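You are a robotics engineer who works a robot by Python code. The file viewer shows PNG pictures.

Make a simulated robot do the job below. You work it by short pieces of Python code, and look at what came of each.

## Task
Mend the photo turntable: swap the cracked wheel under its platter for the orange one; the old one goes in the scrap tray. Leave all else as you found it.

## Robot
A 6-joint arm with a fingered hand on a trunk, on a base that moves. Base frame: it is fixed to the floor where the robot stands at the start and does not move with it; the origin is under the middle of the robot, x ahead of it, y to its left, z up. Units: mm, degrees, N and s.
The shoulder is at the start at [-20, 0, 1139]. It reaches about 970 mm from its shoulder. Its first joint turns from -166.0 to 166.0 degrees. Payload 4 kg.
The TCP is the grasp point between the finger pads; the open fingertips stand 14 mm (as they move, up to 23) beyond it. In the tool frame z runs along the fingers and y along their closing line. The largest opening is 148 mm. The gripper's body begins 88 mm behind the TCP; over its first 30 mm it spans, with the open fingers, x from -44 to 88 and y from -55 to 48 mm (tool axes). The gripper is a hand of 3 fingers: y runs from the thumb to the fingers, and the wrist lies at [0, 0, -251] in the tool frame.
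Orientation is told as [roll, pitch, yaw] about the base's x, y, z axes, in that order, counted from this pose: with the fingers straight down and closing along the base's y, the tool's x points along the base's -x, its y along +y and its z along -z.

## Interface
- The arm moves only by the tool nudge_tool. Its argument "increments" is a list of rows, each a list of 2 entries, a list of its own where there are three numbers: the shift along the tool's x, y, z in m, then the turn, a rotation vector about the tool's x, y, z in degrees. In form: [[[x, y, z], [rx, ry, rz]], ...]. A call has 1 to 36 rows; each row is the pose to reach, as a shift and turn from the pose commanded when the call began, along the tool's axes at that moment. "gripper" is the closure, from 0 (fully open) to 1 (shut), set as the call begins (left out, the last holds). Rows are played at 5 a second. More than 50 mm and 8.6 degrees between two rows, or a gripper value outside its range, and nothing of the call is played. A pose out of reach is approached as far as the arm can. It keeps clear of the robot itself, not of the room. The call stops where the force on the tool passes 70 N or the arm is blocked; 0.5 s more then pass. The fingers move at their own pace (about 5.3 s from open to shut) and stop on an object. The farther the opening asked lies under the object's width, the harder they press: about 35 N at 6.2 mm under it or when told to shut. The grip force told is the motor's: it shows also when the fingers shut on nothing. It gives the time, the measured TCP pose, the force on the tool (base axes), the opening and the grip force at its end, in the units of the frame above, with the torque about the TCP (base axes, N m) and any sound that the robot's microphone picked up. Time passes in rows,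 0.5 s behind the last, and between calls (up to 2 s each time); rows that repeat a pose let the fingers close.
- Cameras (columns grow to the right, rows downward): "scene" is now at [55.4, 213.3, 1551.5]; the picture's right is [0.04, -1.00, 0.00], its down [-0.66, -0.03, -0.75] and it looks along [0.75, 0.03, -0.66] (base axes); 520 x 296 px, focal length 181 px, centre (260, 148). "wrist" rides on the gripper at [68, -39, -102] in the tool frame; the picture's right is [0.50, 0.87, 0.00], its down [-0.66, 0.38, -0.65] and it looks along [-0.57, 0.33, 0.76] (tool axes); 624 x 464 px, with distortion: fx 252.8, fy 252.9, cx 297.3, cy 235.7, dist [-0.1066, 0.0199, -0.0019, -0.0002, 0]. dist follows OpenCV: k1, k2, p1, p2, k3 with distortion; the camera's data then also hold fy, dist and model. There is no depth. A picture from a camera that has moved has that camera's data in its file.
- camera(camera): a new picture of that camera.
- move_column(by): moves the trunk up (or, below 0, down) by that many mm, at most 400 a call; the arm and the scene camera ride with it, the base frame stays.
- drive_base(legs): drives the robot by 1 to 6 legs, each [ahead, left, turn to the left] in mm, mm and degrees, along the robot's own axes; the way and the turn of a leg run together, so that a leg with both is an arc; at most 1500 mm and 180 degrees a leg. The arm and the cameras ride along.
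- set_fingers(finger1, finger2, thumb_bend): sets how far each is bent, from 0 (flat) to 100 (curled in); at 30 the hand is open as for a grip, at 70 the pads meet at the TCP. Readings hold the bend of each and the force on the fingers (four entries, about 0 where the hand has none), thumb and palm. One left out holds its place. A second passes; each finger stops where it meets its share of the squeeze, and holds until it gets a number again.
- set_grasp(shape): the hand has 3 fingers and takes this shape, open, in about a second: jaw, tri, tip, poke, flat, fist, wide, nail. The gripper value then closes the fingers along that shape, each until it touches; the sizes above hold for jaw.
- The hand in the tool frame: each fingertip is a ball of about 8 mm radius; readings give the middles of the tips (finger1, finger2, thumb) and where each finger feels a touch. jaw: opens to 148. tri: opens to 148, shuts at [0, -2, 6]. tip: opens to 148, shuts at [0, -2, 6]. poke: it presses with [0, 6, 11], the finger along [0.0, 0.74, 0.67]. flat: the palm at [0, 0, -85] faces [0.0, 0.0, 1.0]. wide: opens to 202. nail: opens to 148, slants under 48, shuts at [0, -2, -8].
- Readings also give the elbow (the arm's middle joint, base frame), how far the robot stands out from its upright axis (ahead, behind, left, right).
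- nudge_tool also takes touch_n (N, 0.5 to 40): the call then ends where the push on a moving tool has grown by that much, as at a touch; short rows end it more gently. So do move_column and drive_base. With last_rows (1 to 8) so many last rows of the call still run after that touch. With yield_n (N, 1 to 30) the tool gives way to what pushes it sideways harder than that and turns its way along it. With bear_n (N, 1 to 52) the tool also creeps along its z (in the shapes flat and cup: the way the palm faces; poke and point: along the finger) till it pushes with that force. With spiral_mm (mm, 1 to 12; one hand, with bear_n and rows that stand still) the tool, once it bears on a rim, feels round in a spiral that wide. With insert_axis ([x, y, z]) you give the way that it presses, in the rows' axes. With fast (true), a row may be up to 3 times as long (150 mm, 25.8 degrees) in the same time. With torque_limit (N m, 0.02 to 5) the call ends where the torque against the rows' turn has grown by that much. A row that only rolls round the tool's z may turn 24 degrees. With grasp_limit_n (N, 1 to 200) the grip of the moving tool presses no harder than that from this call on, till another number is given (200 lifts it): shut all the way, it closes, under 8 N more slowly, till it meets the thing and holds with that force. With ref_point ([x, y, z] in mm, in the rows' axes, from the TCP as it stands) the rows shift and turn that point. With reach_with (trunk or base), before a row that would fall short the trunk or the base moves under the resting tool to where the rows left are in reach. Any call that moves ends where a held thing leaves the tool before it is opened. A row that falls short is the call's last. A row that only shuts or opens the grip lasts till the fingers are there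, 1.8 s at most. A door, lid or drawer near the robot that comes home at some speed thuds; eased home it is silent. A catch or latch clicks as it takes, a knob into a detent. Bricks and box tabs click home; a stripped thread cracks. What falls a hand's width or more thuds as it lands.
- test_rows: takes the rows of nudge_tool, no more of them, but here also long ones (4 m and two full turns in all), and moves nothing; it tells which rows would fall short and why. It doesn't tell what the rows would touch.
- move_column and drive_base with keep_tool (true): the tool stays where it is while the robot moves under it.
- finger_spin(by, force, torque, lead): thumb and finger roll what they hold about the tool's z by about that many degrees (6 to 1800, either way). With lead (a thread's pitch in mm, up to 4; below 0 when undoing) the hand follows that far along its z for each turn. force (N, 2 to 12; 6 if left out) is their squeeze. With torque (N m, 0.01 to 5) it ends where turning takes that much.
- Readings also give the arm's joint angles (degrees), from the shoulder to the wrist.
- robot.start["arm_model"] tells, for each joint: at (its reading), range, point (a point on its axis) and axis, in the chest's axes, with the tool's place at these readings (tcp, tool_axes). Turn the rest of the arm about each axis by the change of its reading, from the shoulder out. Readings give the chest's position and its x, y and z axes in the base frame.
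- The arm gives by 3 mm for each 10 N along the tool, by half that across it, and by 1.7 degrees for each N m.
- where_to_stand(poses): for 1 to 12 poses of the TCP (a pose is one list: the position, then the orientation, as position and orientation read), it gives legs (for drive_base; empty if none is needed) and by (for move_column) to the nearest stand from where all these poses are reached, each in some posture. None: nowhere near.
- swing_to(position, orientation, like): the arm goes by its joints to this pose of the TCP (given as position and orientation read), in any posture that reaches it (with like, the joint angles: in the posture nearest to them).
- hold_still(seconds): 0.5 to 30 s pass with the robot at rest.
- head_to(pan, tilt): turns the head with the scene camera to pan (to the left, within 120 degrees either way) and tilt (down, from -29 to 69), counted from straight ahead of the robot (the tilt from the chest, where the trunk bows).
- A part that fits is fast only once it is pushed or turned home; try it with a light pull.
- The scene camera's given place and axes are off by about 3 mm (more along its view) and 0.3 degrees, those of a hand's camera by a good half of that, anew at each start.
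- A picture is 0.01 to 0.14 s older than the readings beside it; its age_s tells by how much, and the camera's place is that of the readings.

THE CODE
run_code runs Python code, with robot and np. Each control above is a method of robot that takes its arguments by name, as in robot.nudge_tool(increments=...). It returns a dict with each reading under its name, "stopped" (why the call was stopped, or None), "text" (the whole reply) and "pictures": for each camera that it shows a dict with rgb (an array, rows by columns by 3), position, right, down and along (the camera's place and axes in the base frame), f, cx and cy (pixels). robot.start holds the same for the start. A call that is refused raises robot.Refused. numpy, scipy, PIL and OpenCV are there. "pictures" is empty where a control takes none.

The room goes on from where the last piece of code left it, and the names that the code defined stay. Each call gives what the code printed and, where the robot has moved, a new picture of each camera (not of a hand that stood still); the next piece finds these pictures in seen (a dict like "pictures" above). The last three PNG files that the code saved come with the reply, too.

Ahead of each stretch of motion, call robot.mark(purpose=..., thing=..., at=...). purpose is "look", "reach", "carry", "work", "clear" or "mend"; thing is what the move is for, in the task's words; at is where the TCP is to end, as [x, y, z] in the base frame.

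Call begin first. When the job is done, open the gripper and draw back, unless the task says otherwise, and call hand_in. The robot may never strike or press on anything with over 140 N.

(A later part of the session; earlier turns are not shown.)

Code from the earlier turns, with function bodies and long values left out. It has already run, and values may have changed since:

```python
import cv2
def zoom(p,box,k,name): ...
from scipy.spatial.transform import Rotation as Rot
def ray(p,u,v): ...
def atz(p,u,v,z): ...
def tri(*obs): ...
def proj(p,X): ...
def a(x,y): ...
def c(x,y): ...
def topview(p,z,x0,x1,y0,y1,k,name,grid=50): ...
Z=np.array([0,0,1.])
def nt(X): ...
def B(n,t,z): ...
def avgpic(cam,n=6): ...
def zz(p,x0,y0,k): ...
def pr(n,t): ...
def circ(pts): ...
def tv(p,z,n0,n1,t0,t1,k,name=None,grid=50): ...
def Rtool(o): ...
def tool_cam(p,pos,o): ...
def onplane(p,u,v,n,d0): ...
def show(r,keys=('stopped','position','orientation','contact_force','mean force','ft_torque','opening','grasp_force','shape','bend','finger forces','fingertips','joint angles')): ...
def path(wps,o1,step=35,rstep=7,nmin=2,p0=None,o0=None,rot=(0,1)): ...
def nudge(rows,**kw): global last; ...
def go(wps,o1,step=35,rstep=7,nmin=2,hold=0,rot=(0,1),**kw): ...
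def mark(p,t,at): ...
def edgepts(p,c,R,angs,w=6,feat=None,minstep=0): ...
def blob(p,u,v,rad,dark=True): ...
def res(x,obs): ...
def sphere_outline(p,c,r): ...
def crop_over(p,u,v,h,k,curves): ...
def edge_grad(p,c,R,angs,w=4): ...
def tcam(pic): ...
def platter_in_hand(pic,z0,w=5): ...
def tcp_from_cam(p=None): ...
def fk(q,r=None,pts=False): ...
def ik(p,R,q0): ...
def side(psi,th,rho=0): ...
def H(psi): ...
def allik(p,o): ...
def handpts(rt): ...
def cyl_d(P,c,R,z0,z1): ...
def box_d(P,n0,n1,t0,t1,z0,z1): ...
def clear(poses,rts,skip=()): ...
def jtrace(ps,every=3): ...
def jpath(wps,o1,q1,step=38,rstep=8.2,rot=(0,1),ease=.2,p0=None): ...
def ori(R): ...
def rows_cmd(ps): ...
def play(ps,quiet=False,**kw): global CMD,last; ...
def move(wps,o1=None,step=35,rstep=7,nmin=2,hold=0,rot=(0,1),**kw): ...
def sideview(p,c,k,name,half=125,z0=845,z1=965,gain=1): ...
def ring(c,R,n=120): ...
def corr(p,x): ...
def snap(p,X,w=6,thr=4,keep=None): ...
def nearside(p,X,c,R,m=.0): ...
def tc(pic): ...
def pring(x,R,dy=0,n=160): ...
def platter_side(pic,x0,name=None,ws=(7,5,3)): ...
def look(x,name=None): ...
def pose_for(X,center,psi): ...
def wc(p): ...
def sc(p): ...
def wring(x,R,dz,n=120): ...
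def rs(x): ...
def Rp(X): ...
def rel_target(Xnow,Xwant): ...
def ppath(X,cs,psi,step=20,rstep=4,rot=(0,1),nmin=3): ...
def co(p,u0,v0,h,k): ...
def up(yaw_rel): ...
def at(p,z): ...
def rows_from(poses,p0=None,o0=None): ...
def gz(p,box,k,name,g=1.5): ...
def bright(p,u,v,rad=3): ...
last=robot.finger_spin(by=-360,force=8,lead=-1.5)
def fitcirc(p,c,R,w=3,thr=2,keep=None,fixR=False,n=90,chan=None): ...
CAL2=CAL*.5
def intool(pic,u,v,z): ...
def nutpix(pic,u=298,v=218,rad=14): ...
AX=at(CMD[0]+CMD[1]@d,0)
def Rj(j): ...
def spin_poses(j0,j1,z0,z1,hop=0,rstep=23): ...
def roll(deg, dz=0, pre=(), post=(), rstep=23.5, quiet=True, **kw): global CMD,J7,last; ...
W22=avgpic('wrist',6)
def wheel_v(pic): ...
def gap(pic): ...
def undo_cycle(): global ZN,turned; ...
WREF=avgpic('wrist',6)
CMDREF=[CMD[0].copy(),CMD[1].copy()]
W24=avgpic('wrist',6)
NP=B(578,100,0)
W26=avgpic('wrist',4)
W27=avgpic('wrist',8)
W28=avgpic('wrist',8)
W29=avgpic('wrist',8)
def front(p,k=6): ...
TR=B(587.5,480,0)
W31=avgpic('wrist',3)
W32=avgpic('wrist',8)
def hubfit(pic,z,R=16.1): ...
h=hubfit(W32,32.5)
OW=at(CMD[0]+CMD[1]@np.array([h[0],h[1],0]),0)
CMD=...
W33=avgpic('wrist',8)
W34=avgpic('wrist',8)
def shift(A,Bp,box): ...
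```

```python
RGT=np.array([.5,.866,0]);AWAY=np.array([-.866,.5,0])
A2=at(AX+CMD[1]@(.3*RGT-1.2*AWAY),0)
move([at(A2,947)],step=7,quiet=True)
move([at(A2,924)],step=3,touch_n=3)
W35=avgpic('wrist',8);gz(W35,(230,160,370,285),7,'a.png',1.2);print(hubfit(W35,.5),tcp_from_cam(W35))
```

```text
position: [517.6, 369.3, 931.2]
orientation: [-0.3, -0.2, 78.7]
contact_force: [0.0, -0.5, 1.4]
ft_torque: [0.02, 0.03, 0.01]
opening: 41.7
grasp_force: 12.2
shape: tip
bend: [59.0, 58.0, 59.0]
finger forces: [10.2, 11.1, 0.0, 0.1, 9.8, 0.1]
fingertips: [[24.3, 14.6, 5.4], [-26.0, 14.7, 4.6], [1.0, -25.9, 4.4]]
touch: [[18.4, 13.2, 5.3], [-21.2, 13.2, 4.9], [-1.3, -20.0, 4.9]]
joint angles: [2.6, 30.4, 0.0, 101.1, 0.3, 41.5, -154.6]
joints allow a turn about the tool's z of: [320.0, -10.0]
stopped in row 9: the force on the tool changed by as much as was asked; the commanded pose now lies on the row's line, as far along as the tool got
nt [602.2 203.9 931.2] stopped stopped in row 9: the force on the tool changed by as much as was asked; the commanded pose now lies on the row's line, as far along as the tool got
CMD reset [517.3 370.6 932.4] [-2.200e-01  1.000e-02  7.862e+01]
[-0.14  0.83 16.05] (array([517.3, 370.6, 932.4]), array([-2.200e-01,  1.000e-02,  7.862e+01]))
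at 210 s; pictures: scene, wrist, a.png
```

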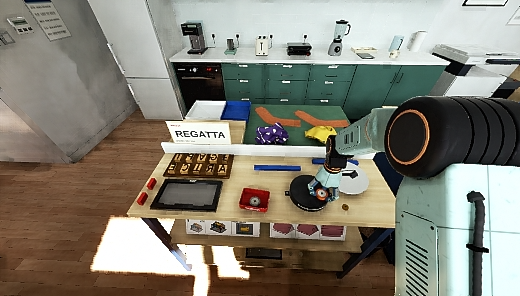

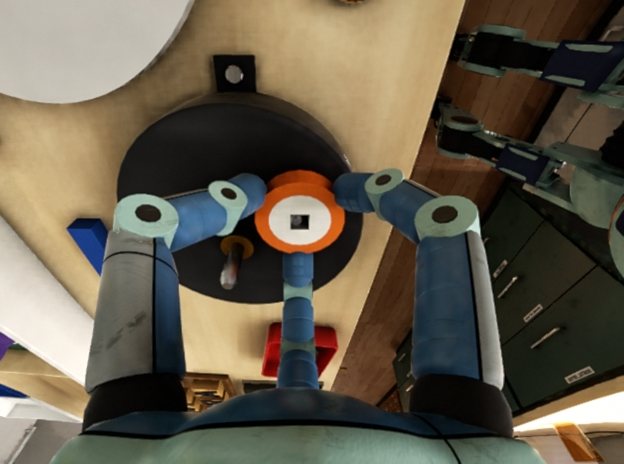

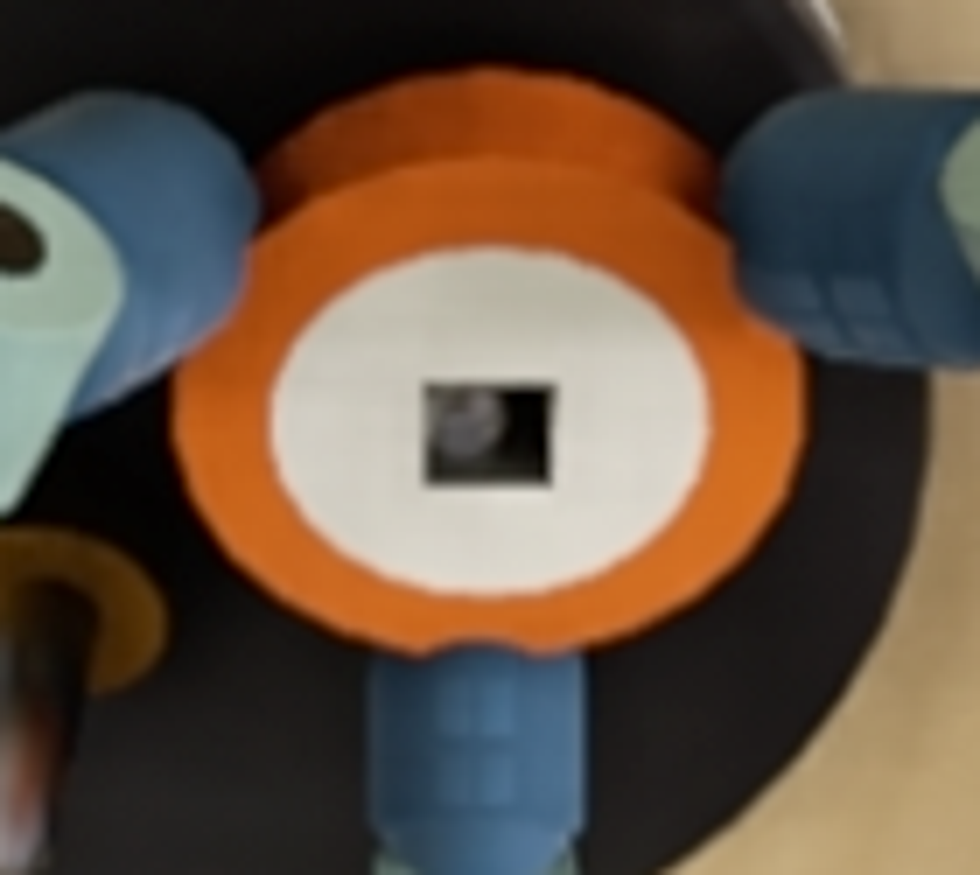

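```python
d=(-1.35*RGT+.6*AWAY)/1000
mark('work','orange wheel',at(AX,918))
nudge([[[d[0]*.6,d[1]*.6,-.001],[0,0,0]],[[d[0],d[1],-.001],[0,0,0]]]+[[[d[0],d[1],z/1000],[0,0,0]] for z in(0,1.5,3,5,7,9,11,13,15,17)],touch_n=5)
W36=avgpic('wrist',8);gz(W36,(230,160,370,285),7,'a.png',1.2);print(hubfit(W36,.5),tcp_from_cam(W36))
```

```text
position: [520.8, 369.7, 919.6]
orientation: [-0.3, -0.1, 78.7]
contact_force: [1.0, -1.1, 0.6]
ft_torque: [-0.03, 0.02, 0.04]
opening: 42.2
grasp_force: 12.4
shape: tip
bend: [59.0, 59.0, 59.0]
finger forces: [11.4, 12.0, 0.0, 0.0, 10.3, 0.0]
fingertips: [[24.4, 14.5, 4.7], [-25.4, 15.5, 4.9], [1.0, -25.9, 4.4]]
touch: [[20.3, 12.0, 4.9], [-19.7, 13.4, 4.4], [-1.0, -21.2, 5.4]]
joint angles: [2.5, 31.7, 0.0, 100.9, 0.3, 40.4, -154.6]
joints allow a turn about the tool's z of: [320.0, -10.0]
stopped in row 11: the force on the tool changed by as much as was asked; the commanded pose now lies on the row's line, as far along as the tool got
nt [605.4 203.4 919.6] stopped stopped in row 11: the force on the tool changed by as much as was asked; the commanded pose now lies on the row's line, as far along as the tool got
[ 0.03  0.68 16.1 ] (array([520. , 370.8, 920.4]), array([-3.200e-01,  3.000e-02,  7.868e+01]))
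at 213 s; pictures: scene, wrist, a.png
```

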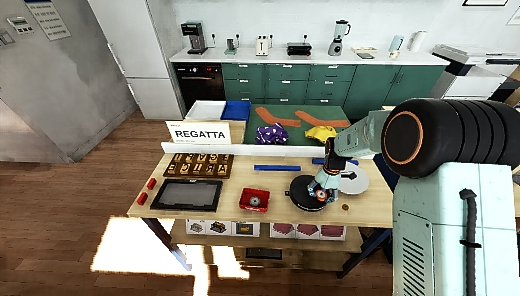

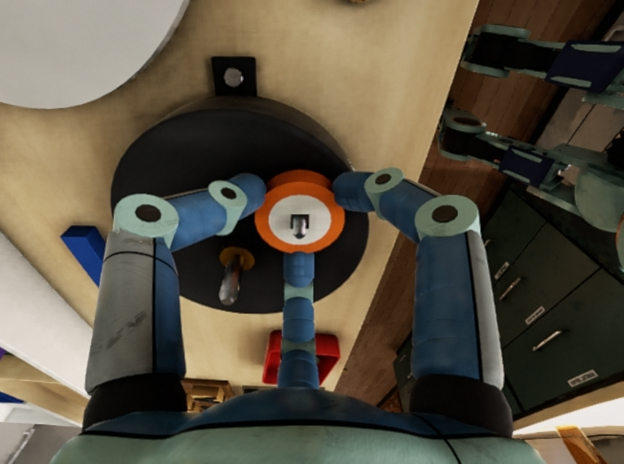

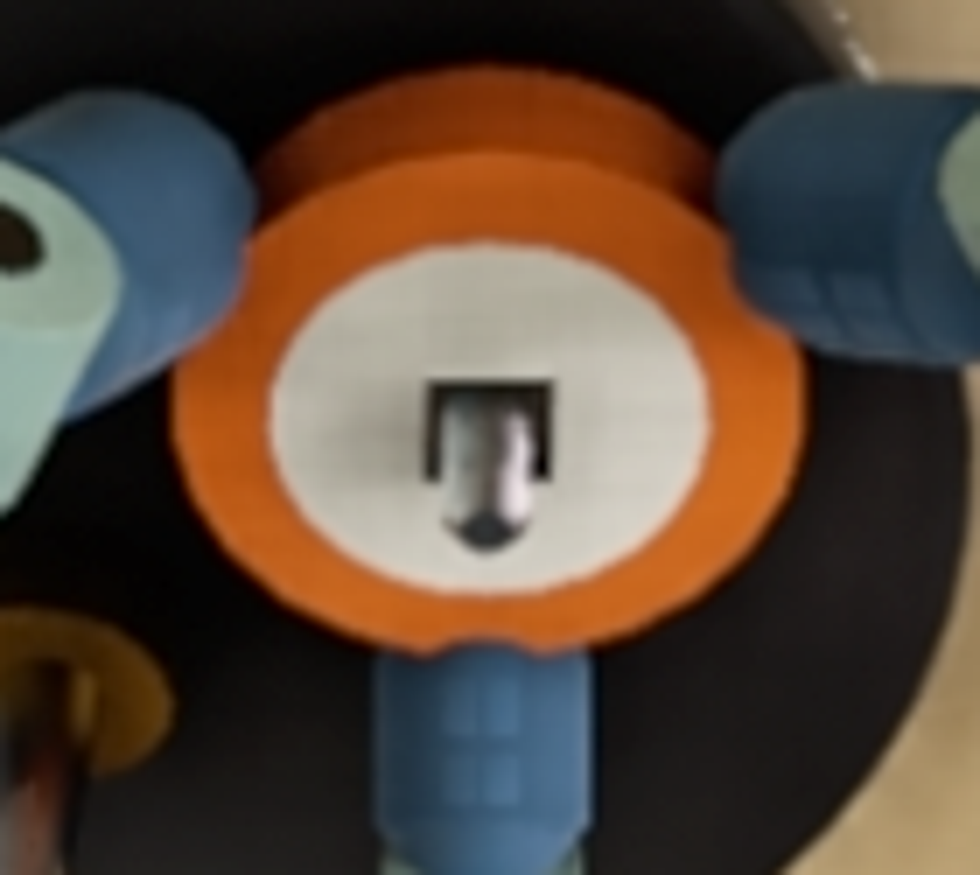

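```python
CMD=[at(A2+Rtool(up(62))@d*1000,919.7),Rtool(up(62))];print(CMD[0],AX);A3=CMD[0].copy()
mark('clear','orange wheel',at(A3,950))
roll(0,post=(0,0,0,5,18,32),gripper=0.63);W37=avgpic('wrist',6);gz(W37,(240,135,360,255),6,'b.png',1.2)
mark('reach','nut',at(NP,875))
move([at(AX*.7+NP*.3,960),at(NP,925),at(NP,894.6)],[0,0,62],step=25,gripper=0.72)
W38=avgpic('wrist',6);print(nutpix(W26,297,198),nutpix(W38,297,198));print(intool(W26,*nutpix(W26,297,198),23),intool(W38,*nutpix(W38,297,198),23))
```

```text
[518.45887835 370.41270445 919.7       ] [517.27156042 370.6422949    0.        ]
position: [523.0, 262.9, 895.1]
orientation: [0.1, 0.2, 62.1]
contact_force: [0.8, -0.5, 0.8]
ft_torque: [0.01, 0.01, 0.02]
opening: 40.2
grasp_force: 0.0
shape: tip
bend: [59.0, 59.0, 59.0]
finger forces: [0.0, 0.1, 0.1, 0.0, 0.0, 0.1]
fingertips: [[24.9, 13.4, 6.1], [-24.8, 13.8, 5.4], [-0.4, -27.6, 5.7]]
joint angles: [14.5, 33.6, 0.0, 103.3, 2.4, 36.7, -151.5]
joints allow a turn about the tool's z of: [320.0, -20.0]
nt [576.7 100.5 895.1] stopped None
(np.float64(297.0858134014211), np.float64(197.81181178718387)) (np.float64(294.44383769875475), np.float64(197.45857345601257))
[-0.60000253 -0.28916573 23.        ] [-1.1587584  -1.74035784 23.        ]
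at 217 s; pictures: scene, wrist, b.png
```

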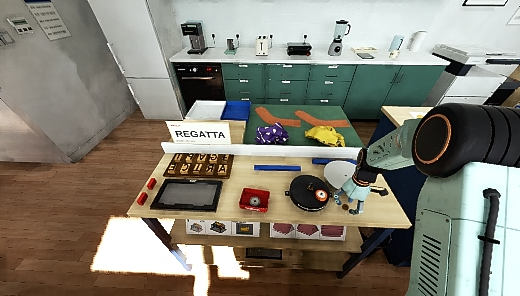

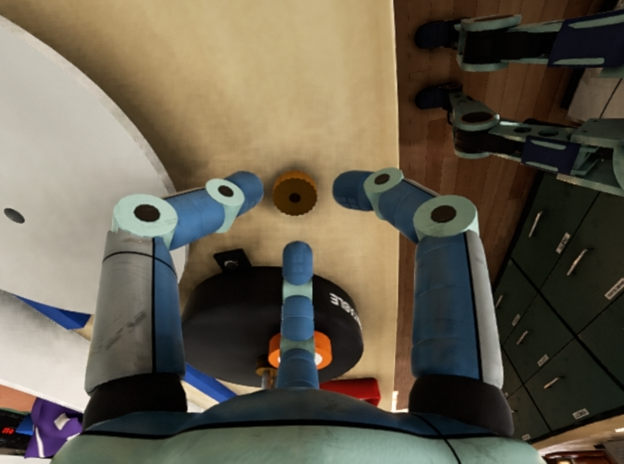

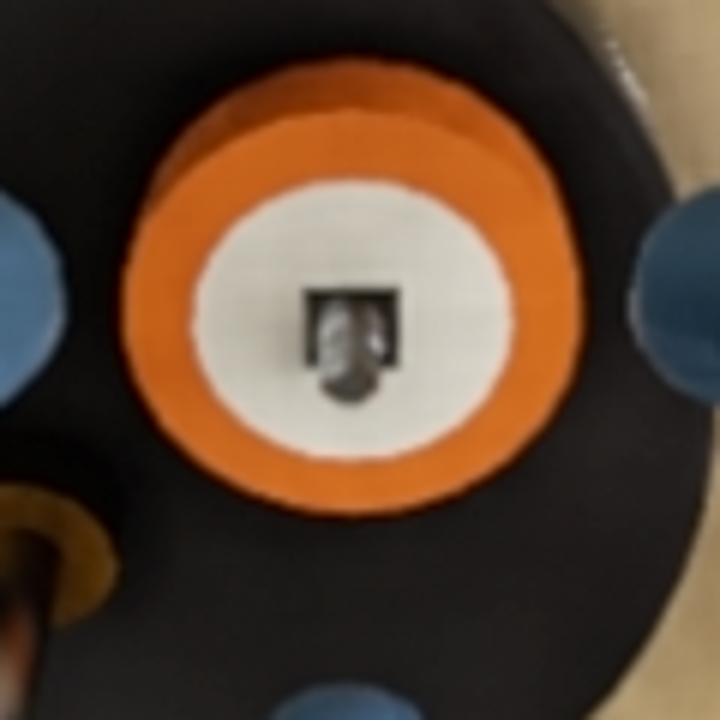

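```python
NP2=at(CMD[0]+CMD[1]@np.array([-.7,-1.4,0]),0)
move([at(NP2,886),at(NP2,874.3)],step=5,quiet=True);print(last['contact_force'],last['finger forces'])
roll(0,post=(0,),gripper=1.0,grasp_limit_n=15,quiet=False)
print(nutpix(avgpic('wrist',3)))
mark('carry','nut',at(AX,936))
move([at(NP2,900),at(NP2*.85+AX*.15,945),at(NP2*.25+AX*.75,966),at(AX,952.2)],ori(CMDREF[1]),step=25)
W39=avgpic('wrist',8);print(nutpix(W24),nutpix(W39));gz(W39,(240,125,360,255),8,'a.png',1.4)
print('lug',shift(W24,W39,(225,35,285,90)),'drum',shift(W24,W39,(120,70,350,140)),'spindle',shift(W24,W39,(212,243,245,262)))
```

```text
[-1.0, 0.1, 4.3] [1.0, 2.3, 0.0, 0.1, 0.8, 0.0]
position: [527.7, 262.6, 873.5]
orientation: [0.0, 0.1, 62.1]
contact_force: [-0.8, -0.2, 0.9]
mean force: [0.42, -0.08, 2.92]
ft_torque: [-0.02, -0.02, -0.01]
opening: 20.8
grasp_force: 15.2
shape: tip
bend: [65.0, 65.0, 65.0]
finger forces: [13.8, 13.8, 0.0, 0.1, 14.7, 0.1]
fingertips: [[15.0, 9.7, 5.4], [-16.5, 9.1, 4.9], [-0.8, -15.7, 5.2]]
touch: [[11.8, 6.7, 6.9], [-12.0, 7.2, 5.5], [-1.1, -10.9, 5.3]]
joint angles: [14.5, 36.2, 0.0, 102.6, 2.5, 34.7, -151.7]
joints allow a turn about the tool's z of: [320.0, -20.0]
nt [581.1  98.9 873.5] stopped None
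(np.float64(300.17061023632704), np.float64(220.5455889837594))
position: [517.8, 370.6, 951.5]
orientation: [0.0, 0.2, 86.3]
contact_force: [0.0, -0.4, -0.3]
ft_torque: [0.01, 0.04, 0.01]
opening: 20.8
grasp_force: 14.9
shape: tip
bend: [65.0, 64.0, 65.0]
finger forces: [13.4, 13.8, 0.0, 0.1, 13.0, 0.1]
fingertips: [[15.1, 10.3, 5.3], [-16.5, 9.1, 4.9], [-0.8, -15.7, 5.2]]
touch: [[12.3, 7.1, 4.7], [-12.0, 7.2, 5.1], [-0.8, -11.7, 5.1]]
joint angles: [2.4, 28.4, 0.0, 100.3, 0.2, 44.5, -162.0]
joints allow a turn about the tool's z of: [330.0, -10.0]
nt [602.8 205.1 951.5] stopped None
(np.float64(297.4015744471424), np.float64(219.44093182571592)) (np.float64(281.54575791459155), np.float64(203.83213044243416))
lug (array([-0.85,  0.55]), 0.994) drum (array([-0.75,  0.54]), 0.999) spindle (array([-0.37,  2.25]), 0.976)
at 223 s; pictures: scene, wrist, a.png
```

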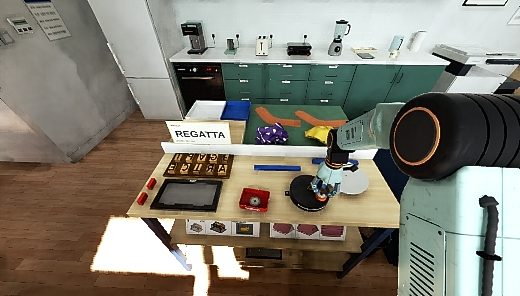

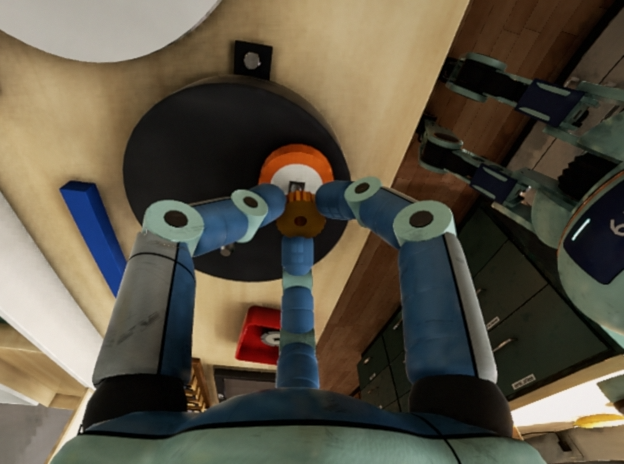

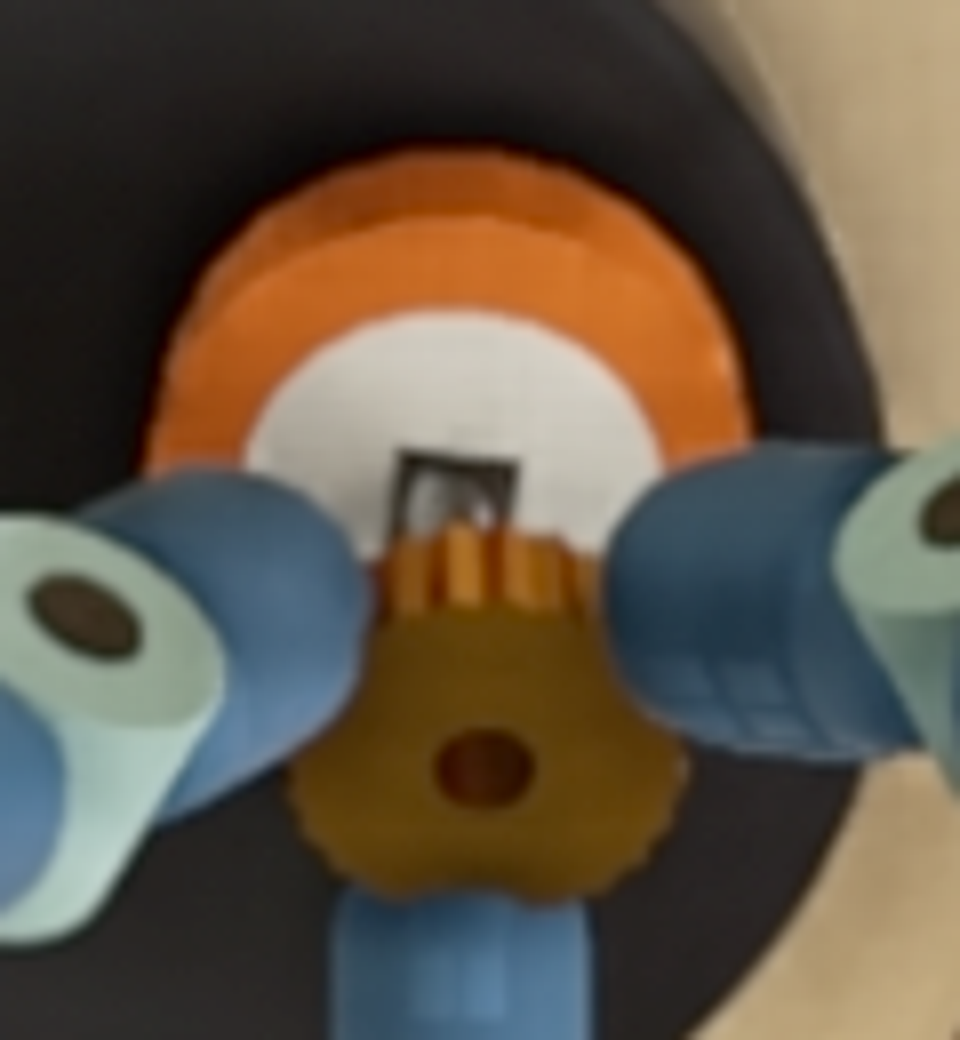

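```python
def nutpix(pic,u=299,v=220,rad=7):
    g=cv2.GaussianBlur(np.log(pic['rgb'].astype(float)[...,1]+10),(0,0),1)
    k=np.zeros((25,25));yy,xx=np.mgrid[-12:13,-12:13];rr=np.hypot(xx,yy*1.25);k[rr<6]=-1/(rr<6).sum();m=(rr>7)&(rr<11);k[m]=1/m.sum()
    r_=cv2.filter2D(g,-1,k);sub=r_[v-rad:v+rad+1,u-rad:u+rad+1];j=np.unravel_index(sub.argmax(),sub.shape);u,v=u-rad+j[1],v-rad+j[0]
    w=np.clip(r_[v-4:v+5,u-4:u+5]-.6*sub.max(),0,None);yy,xx=np.mgrid[-4:5,-4:5];return round(float(u+(w*xx).sum()/w.sum()),2),round(float(v+(w*yy).sum()/w.sum()),2)
print(nutpix(W24),nutpix(W39))
A4=at(AX+CMD[1]@(-2.0*RGT-.1*AWAY),0)
move([at(A4,946)],step=4,quiet=True)
move([at(A4,930)],step=1.6,touch_n=3)
W40=avgpic('wrist',8);print(nutpix(W40),wheel_v(W40),wheel_v(WREF));gz(W40,(240,140,360,255),8,'a.png',1.6)
```

```text
(297.33, 219.46) (300.15, 220.65)
position: [518.9, 370.2, 936.3]
orientation: [-0.1, 0.1, 86.2]
contact_force: [1.3, -2.1, 0.1]
ft_torque: [0.01, -0.03, -0.02]
opening: 20.7
grasp_force: 14.7
shape: tip
bend: [64.0, 65.0, 65.0]
finger forces: [14.2, 12.4, 0.1, 0.1, 14.4, 0.1]
fingertips: [[15.9, 8.3, 4.6], [-15.8, 10.2, 4.8], [-0.8, -15.7, 5.2]]
touch: [[11.1, 6.3, 5.1], [-11.7, 7.7, 4.2], [0.0, -10.8, 4.6]]
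joint angles: [2.4, 30.2, 0.0, 100.2, 0.2, 42.8, -162.0]
joints allow a turn about the tool's z of: [330.0, -10.0]
stopped in row 9: the force on the tool changed by as much as was asked; the commanded pose now lies on the row's line, as far along as the tool got
nt [603.8 204.4 936.3] stopped stopped in row 9: the force on the tool changed by as much as was asked; the commanded pose now lies on the row's line, as far along as the tool got
CMD reset [520.5 372.9 935.9] [-6.000e-02  9.000e-02  8.631e+01]
(300.1, 220.11) 155.3 152.95
at 226 s; pictures: scene, wrist, a.png
```

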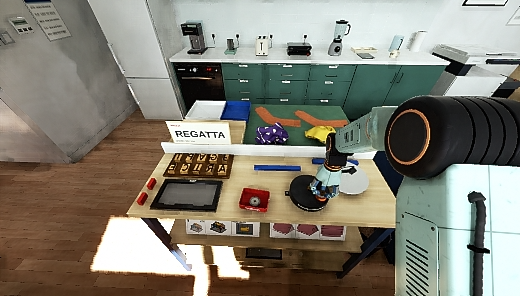

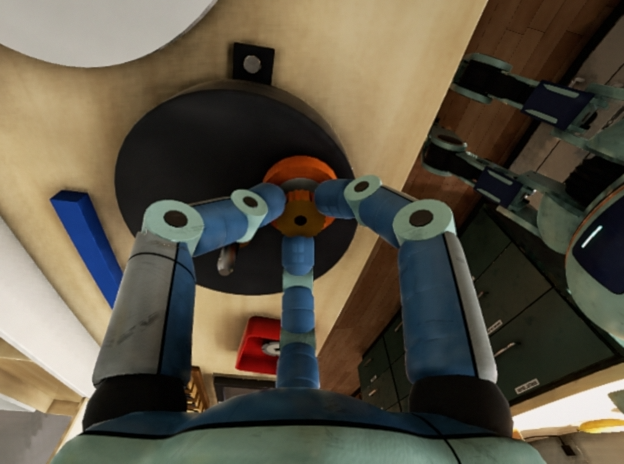

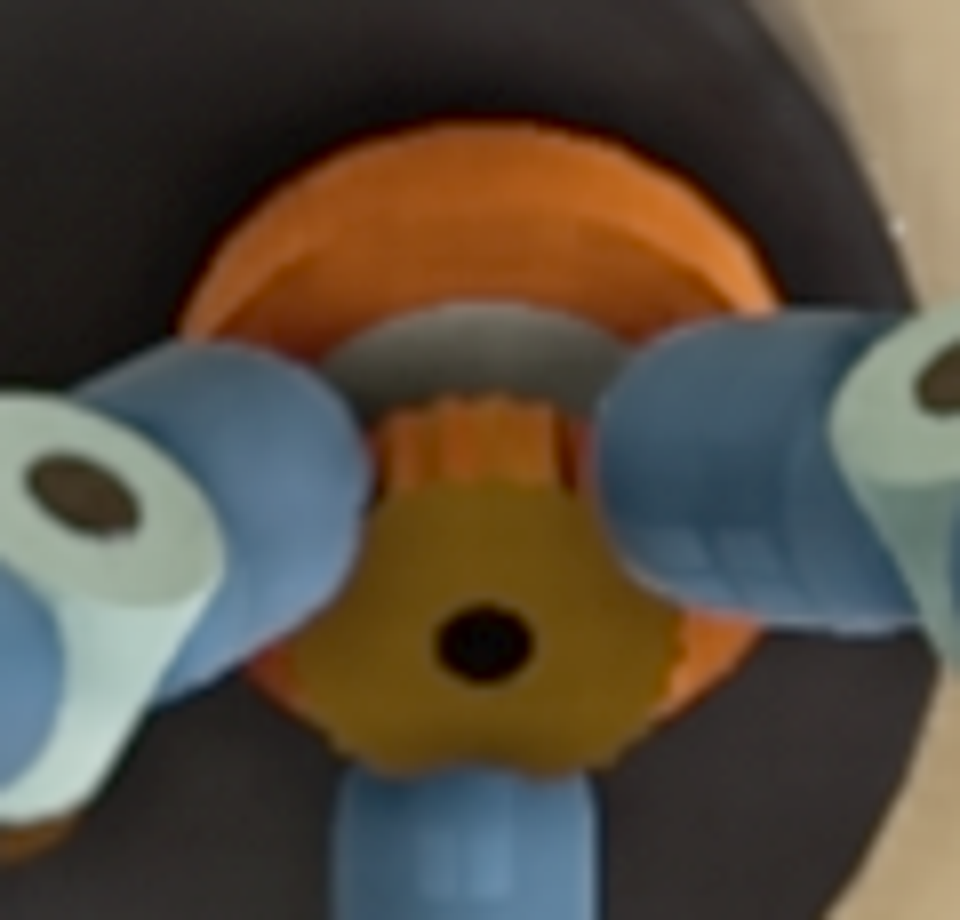

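```python
CMD=[at(A4,935.8),CMDREF[1].copy()]
off=1.3*RGT+.2*AWAY
mark('work','nut',at(AX,932))
rows=[[[0,0,.001],[0,0,0]]]+[[[0,0,(1+.9*i/14)/1000],[0,0,324*i/14]] for i in range(1,15)]
try:
    nudge(rows,torque_limit=.25,ref_point=off.tolist());done=True
except robot.Refused as e:
    print(e);done=False
if done:
    got=last['joint angles'][6]+162;c_=CMD[0]+CMD[1]@off;R=CMD[1]@Rot.from_euler('z',got,degrees=True).as_matrix();CMD=[c_-R@off-(1+.9*got/324)*Z,R]
    W41=avgpic('wrist',8);print(gap(W41),gap(W22));gz(W41,(240,140,360,255),8,'a.png',1.8)
```

```text
position: [520.6, 372.7, 935.4]
orientation: [-0.1, -0.1, 122.3]
contact_force: [1.8, -0.2, 0.5]
ft_torque: [0.0, -0.01, 0.07]
opening: 21.0
grasp_force: 15.3
shape: tip
bend: [65.0, 65.0, 65.0]
finger forces: [14.2, 13.0, 0.0, 0.0, 14.6, 0.0]
fingertips: [[15.9, 8.3, 4.6], [-16.1, 8.7, 5.4], [-0.5, -16.4, 5.9]]
touch: [[12.7, 5.4, 6.0], [-12.1, 7.4, 4.9], [0.1, -10.9, 6.1]]
joint angles: [2.5, 30.3, 0.0, 100.3, 0.6, 42.5, 161.6]
joints allow a turn about the tool's z of: [10.0, -330.0]
nt [606.1 206.3 935.4] stopped None
(299.8, 220.38, np.float64(156.2), np.float64(64.18)) (296.6, 218.45, np.float64(155.1), np.float64(63.35))
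at 229 s; pictures: scene, wrist, a.png
```

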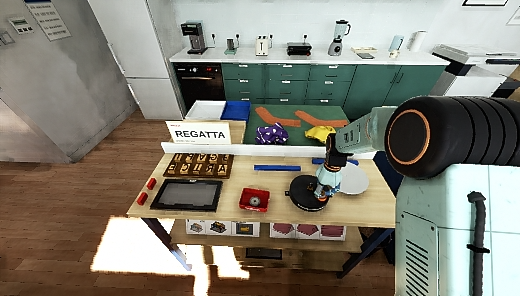

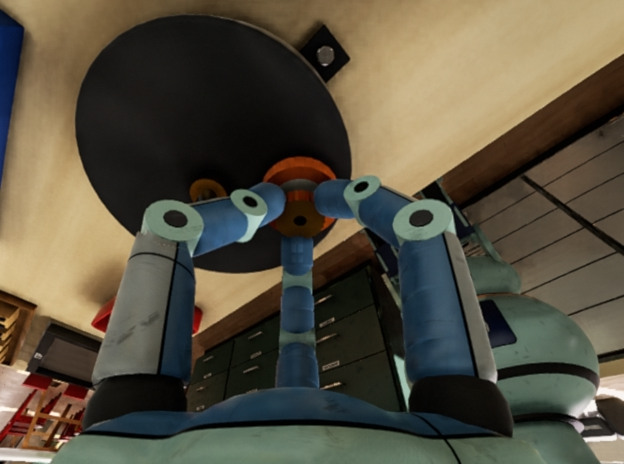

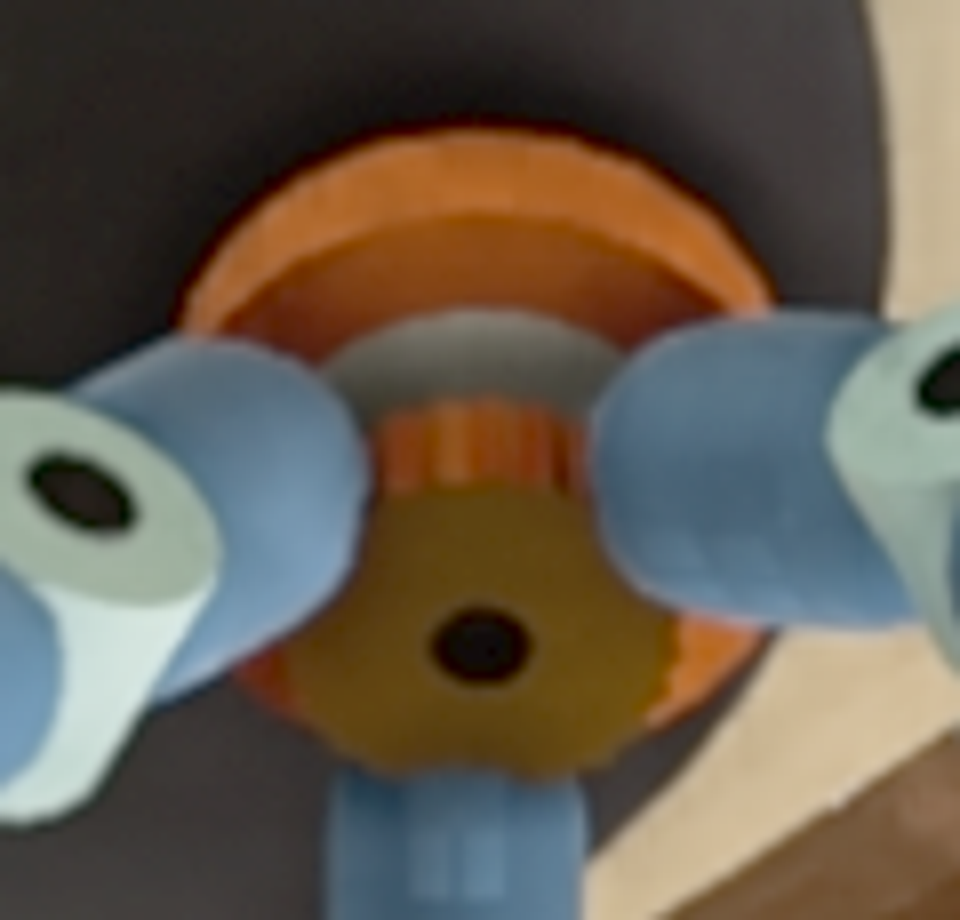

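```python
AX2=at((c_+AX)/2,0);print(c_,AX2)
ZN=934.3;first=True
def tighten_cycle(tl=.25):
    global ZN,first
    if first:
        play([(CMD[0],CMD[1])]*2+[(at(AX2,944),CMD[1])],quiet=True,gripper=.74);first=False;pre=()
    else:pre=(0,0,944-CMD[0][2])
    z=CMD[0][2]
    if not roll(-162-last['joint angles'][6],pre=pre,post=((944-z)/2+(ZN-z)/2,ZN-z),gripper=0.74):return
    roll(0,post=(0,),gripper=1.0,grasp_limit_n=15);print('grip',last['finger forces'],last['contact_force'],gap(avgpic('wrist',4)))
    ok=roll(324,dz=-1.3,torque_limit=tl);ZN-=.75
    pic=avgpic('wrist',6);print(last['contact_force'],last['ft_torque'],last['finger forces'],last['position'],gap(pic),[l for l in last['text'].splitlines() if 'sound' in l or 'hear' in l]);return pic
ims=[]
for i in range(2):
    pic=tighten_cycle()
    if pic is None:break
    gz(pic,(240,140,360,255),7,'ab'[i]+'.png',1.8)
    if last['stopped']:break
```

```text
[517.85442678 371.04260078 935.8       ] [517.5629936  370.84244784   0.        ]
grip [8.7, 8.6, 0.0, 0.1, 8.9, 0.0] [1.0, 0.3, -0.9] (296.4, 220.03, np.float64(155.35), np.float64(64.68))
[2.4, -0.3, -0.7] [-0.01, -0.04, 0.04] [13.1, 12.6, 0.0, 0.0, 13.8, 0.0] [518.0, 370.4, 933.6] (297.2, 220.94, np.float64(157.0), np.float64(63.94)) []
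grip [8.8, 7.8, 0.0, 0.0, 8.6, 0.0] [0.3, -1.0, 0.4] (297.3, 218.9, np.float64(154.85), np.float64(64.05))
[0.4, -0.1, 0.6] [0.01, -0.01, 0.02] [13.8, 12.5, 0.0, 0.0, 13.0, 0.1] [518.1, 371.6, 932.9] (297.6, 220.53, np.float64(156.7), np.float64(63.83)) []
at 249 s; pictures: scene, wrist, a.png, b.png
```

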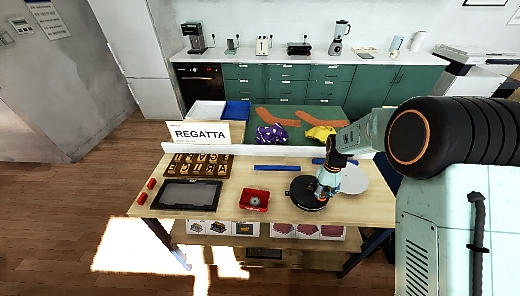

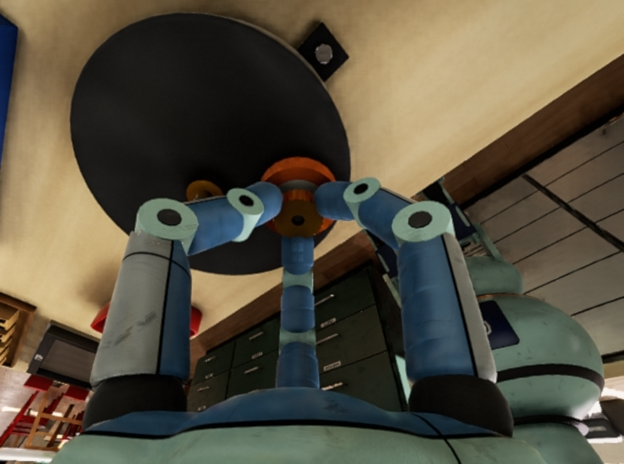

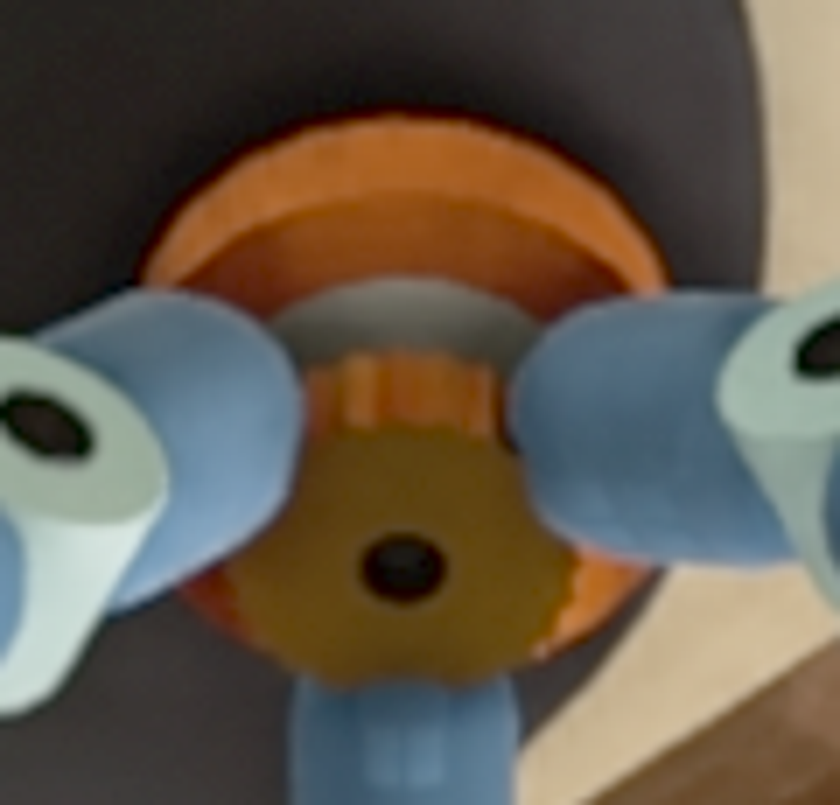

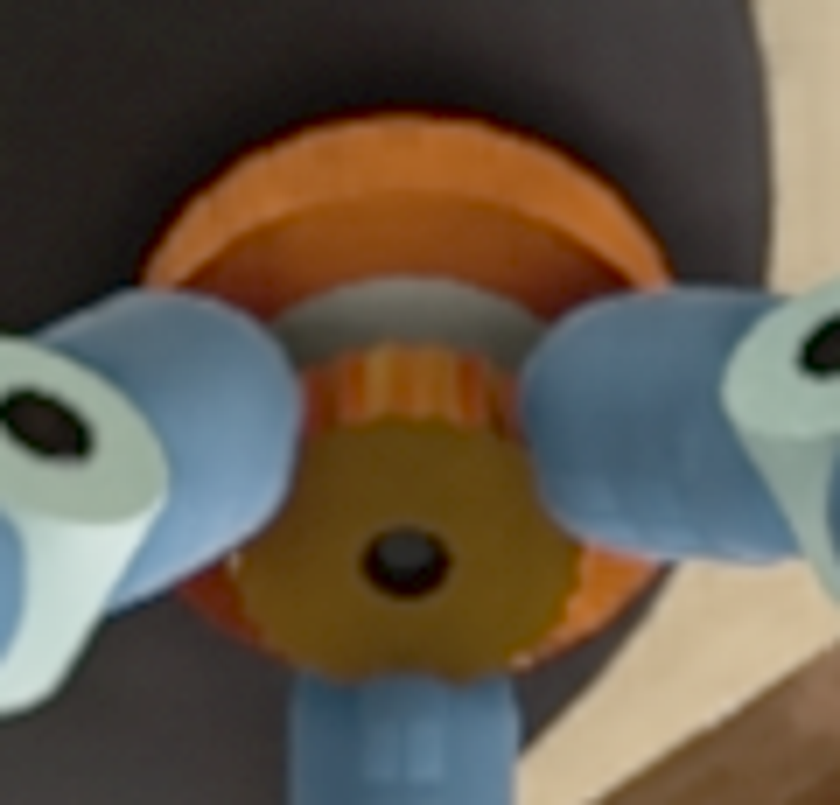

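```python
def tighten_cycle(zn,tl=.2,dz=-.7,rstep=23.5,lim=15):
    z=CMD[0][2]
    if not roll(-162-last['joint angles'][6],pre=(0,0,944-z),post=((944-z)/2+(zn-z)/2,zn-z),gripper=0.74):return
    roll(0,post=(0,),gripper=1.0,grasp_limit_n=lim);print('grip',last['finger forces'],last['contact_force'],last.get('touch'))
    ok=roll(324,dz=dz,torque_limit=tl,rstep=rstep,quiet=False)
    return avgpic('wrist',6)
for i,zn in enumerate((933.0,932.7)):
    pic=tighten_cycle(zn,dz=(-.7,-.3)[i],rstep=(20,12)[i],tl=.16,lim=18)
    if pic is None:break
    gz(pic,(240,140,360,255),7,'ab'[i]+'.png',1.8)
    if last['stopped']:break
```

```text
grip [15.2, 14.7, 0.0, 0.1, 14.1, 0.1] [-0.2, -1.1, -1.0] [[11.6, 7.2, 4.9], [-10.8, 6.4, 4.8], [1.0, -12.8, 5.1]]
position: [518.8, 371.8, 932.4]
orientation: [0.1, 0.0, 121.8]
contact_force: [-0.4, 0.1, 0.2]
ft_torque: [-0.01, 0.0, 0.01]
opening: 23.5
grasp_force: 12.5
shape: tip
bend: [65.0, 65.0, 63.0]
finger forces: [10.5, 11.1, 0.1, 0.1, 10.2, 0.0]
fingertips: [[14.8, 9.0, 5.6], [-16.6, 8.8, 5.0], [0.0, -17.9, 5.3]]
touch: [[10.3, 7.1, 4.6], [-11.5, 5.8, 5.0], [0.9, -13.2, 5.5]]
joint angles: [2.5, 30.4, 0.0, 100.7, 0.4, 42.3, 162.4]
joints allow a turn about the tool's z of: [10.0, -330.0]
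nt [604.1 206.  932.4] stopped None
grip [15.6, 15.2, 0.1, 0.1, 17.9, 0.1] [2.2, -0.6, -0.1] [[11.8, 6.9, 5.4], [-12.1, 6.3, 5.3], [1.1, -12.1, 5.7]]
position: [516.0, 372.7, 932.4]
orientation: [-0.1, -0.3, -74.7]
contact_force: [-3.3, 6.4, 0.4]
ft_torque: [0.01, 0.07, 0.11]
opening: 20.1
grasp_force: 17.6
shape: tip
bend: [67.0, 64.0, 65.0]
finger forces: [14.8, 20.1, 0.0, 0.0, 18.9, 0.1]
fingertips: [[15.6, 4.8, 4.2], [-14.8, 11.5, 5.2], [0.4, -16.3, 6.1]]
touch: [[9.6, 3.2, 4.8], [-12.5, 9.5, 5.6], [-1.1, -11.7, 5.7]]
joint angles: [2.2, 30.3, 0.0, 100.7, 0.0, 42.3, -0.7]
joints allow a turn about the tool's z of: [170.0, -170.0]
stopped in row 15: the torque grew by the amount asked; the commanded pose is now the measured one
nt [601.7 207.7 932.4] stopped stopped in row 15: the torque grew by the amount asked; the commanded pose is now the measured one
at 269 s; pictures: scene, wrist, a.png, b.png
```

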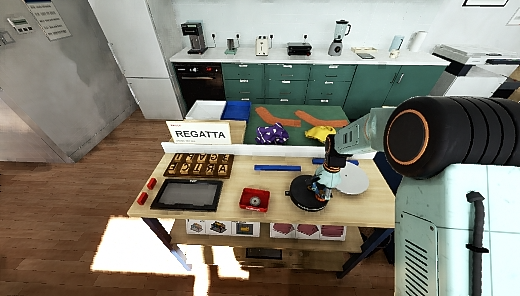

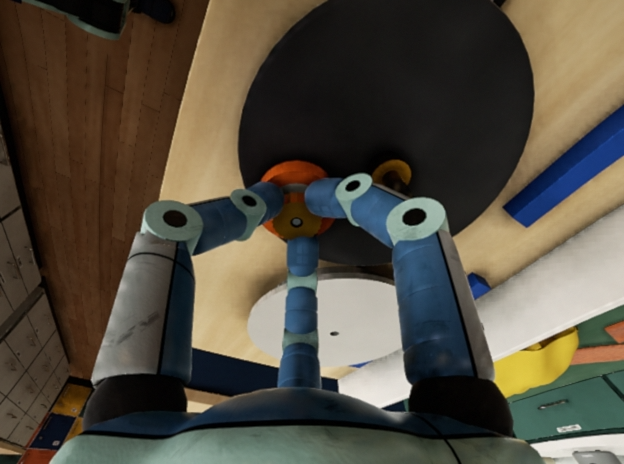

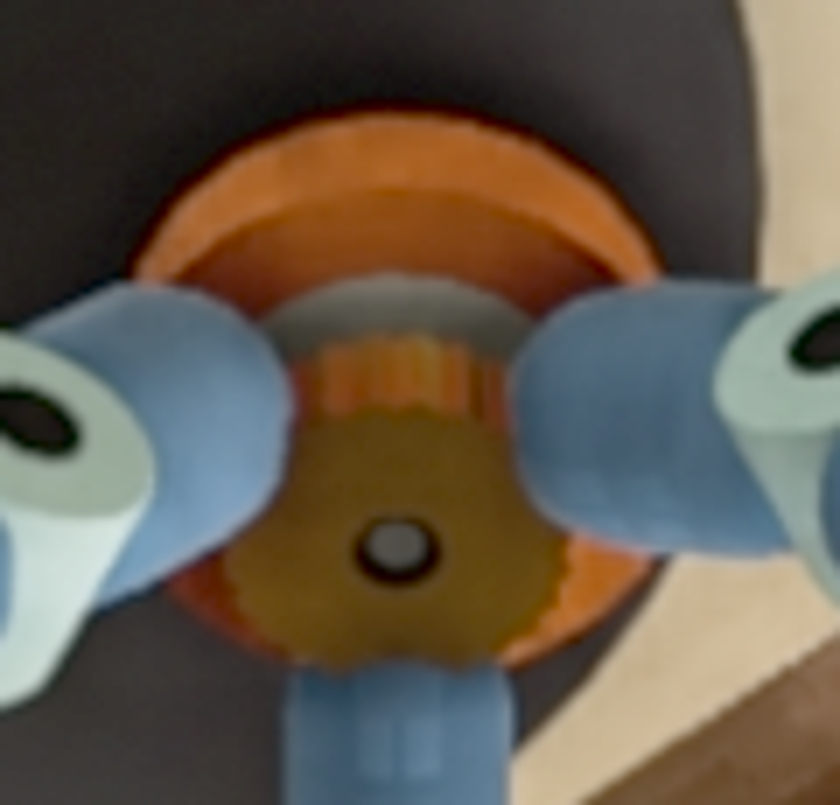

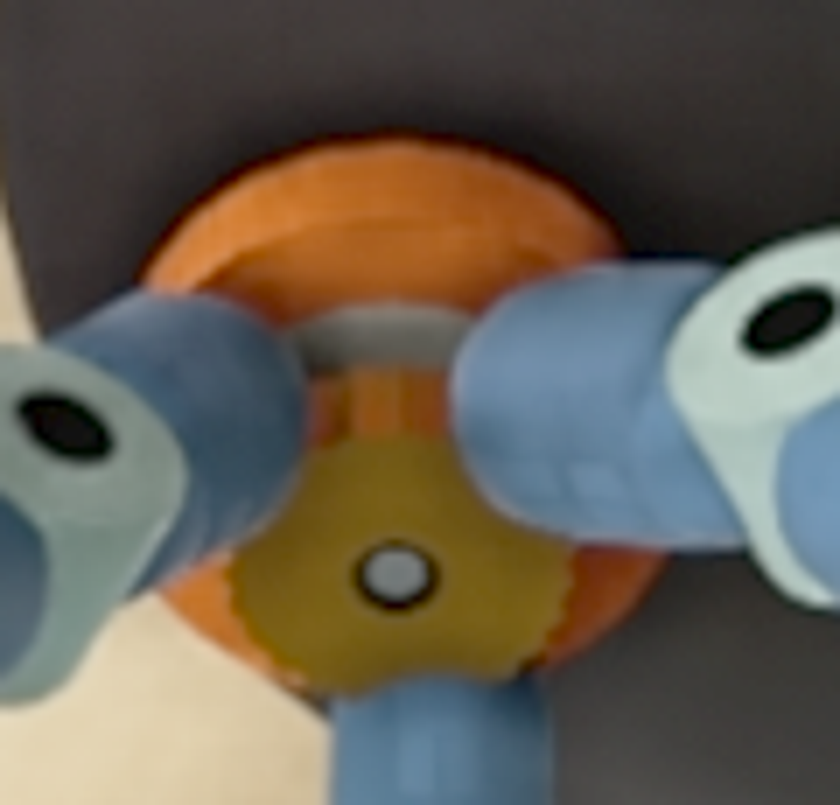

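```python
p_,o_=tcp_from_cam();CMD=[(p_+np.array(last['position']))/2,Rtool([0,0,-74.7])]
roll(30,rstep=4,torque_limit=.17,grasp_limit_n=26,gripper=1.0,quiet=False)
pic=avgpic('wrist',8);gz(pic,(240,140,360,255),7,'a.png',1.8)
```

```text
position: [518.4, 373.3, 932.3]
orientation: [-0.2, -0.3, -81.3]
contact_force: [-0.8, 3.2, 0.2]
ft_torque: [-0.04, 0.02, 0.26]
opening: 20.4
grasp_force: 26.2
shape: tip
bend: [67.0, 64.0, 65.0]
finger forces: [20.3, 31.0, 0.0, 0.0, 24.8, 0.0]
fingertips: [[13.2, 4.4, 3.7], [-16.1, 11.5, 4.7], [-0.1, -15.7, 6.2]]
touch: [[9.6, 3.8, 4.2], [-13.3, 9.1, 4.7], [-0.2, -11.9, 5.9]]
joint angles: [2.0, 30.5, 0.0, 100.5, 0.0, 42.5, 6.2]
joints allow a turn about the tool's z of: [160.0, -170.0]
stopped in row 4: the torque grew by the amount asked; the commanded pose is now the measured one
nt [604.2 207.5 932.3] stopped stopped in row 4: the torque grew by the amount asked; the commanded pose is now the measured one
at 270 s; pictures: scene, wrist, a.png
```

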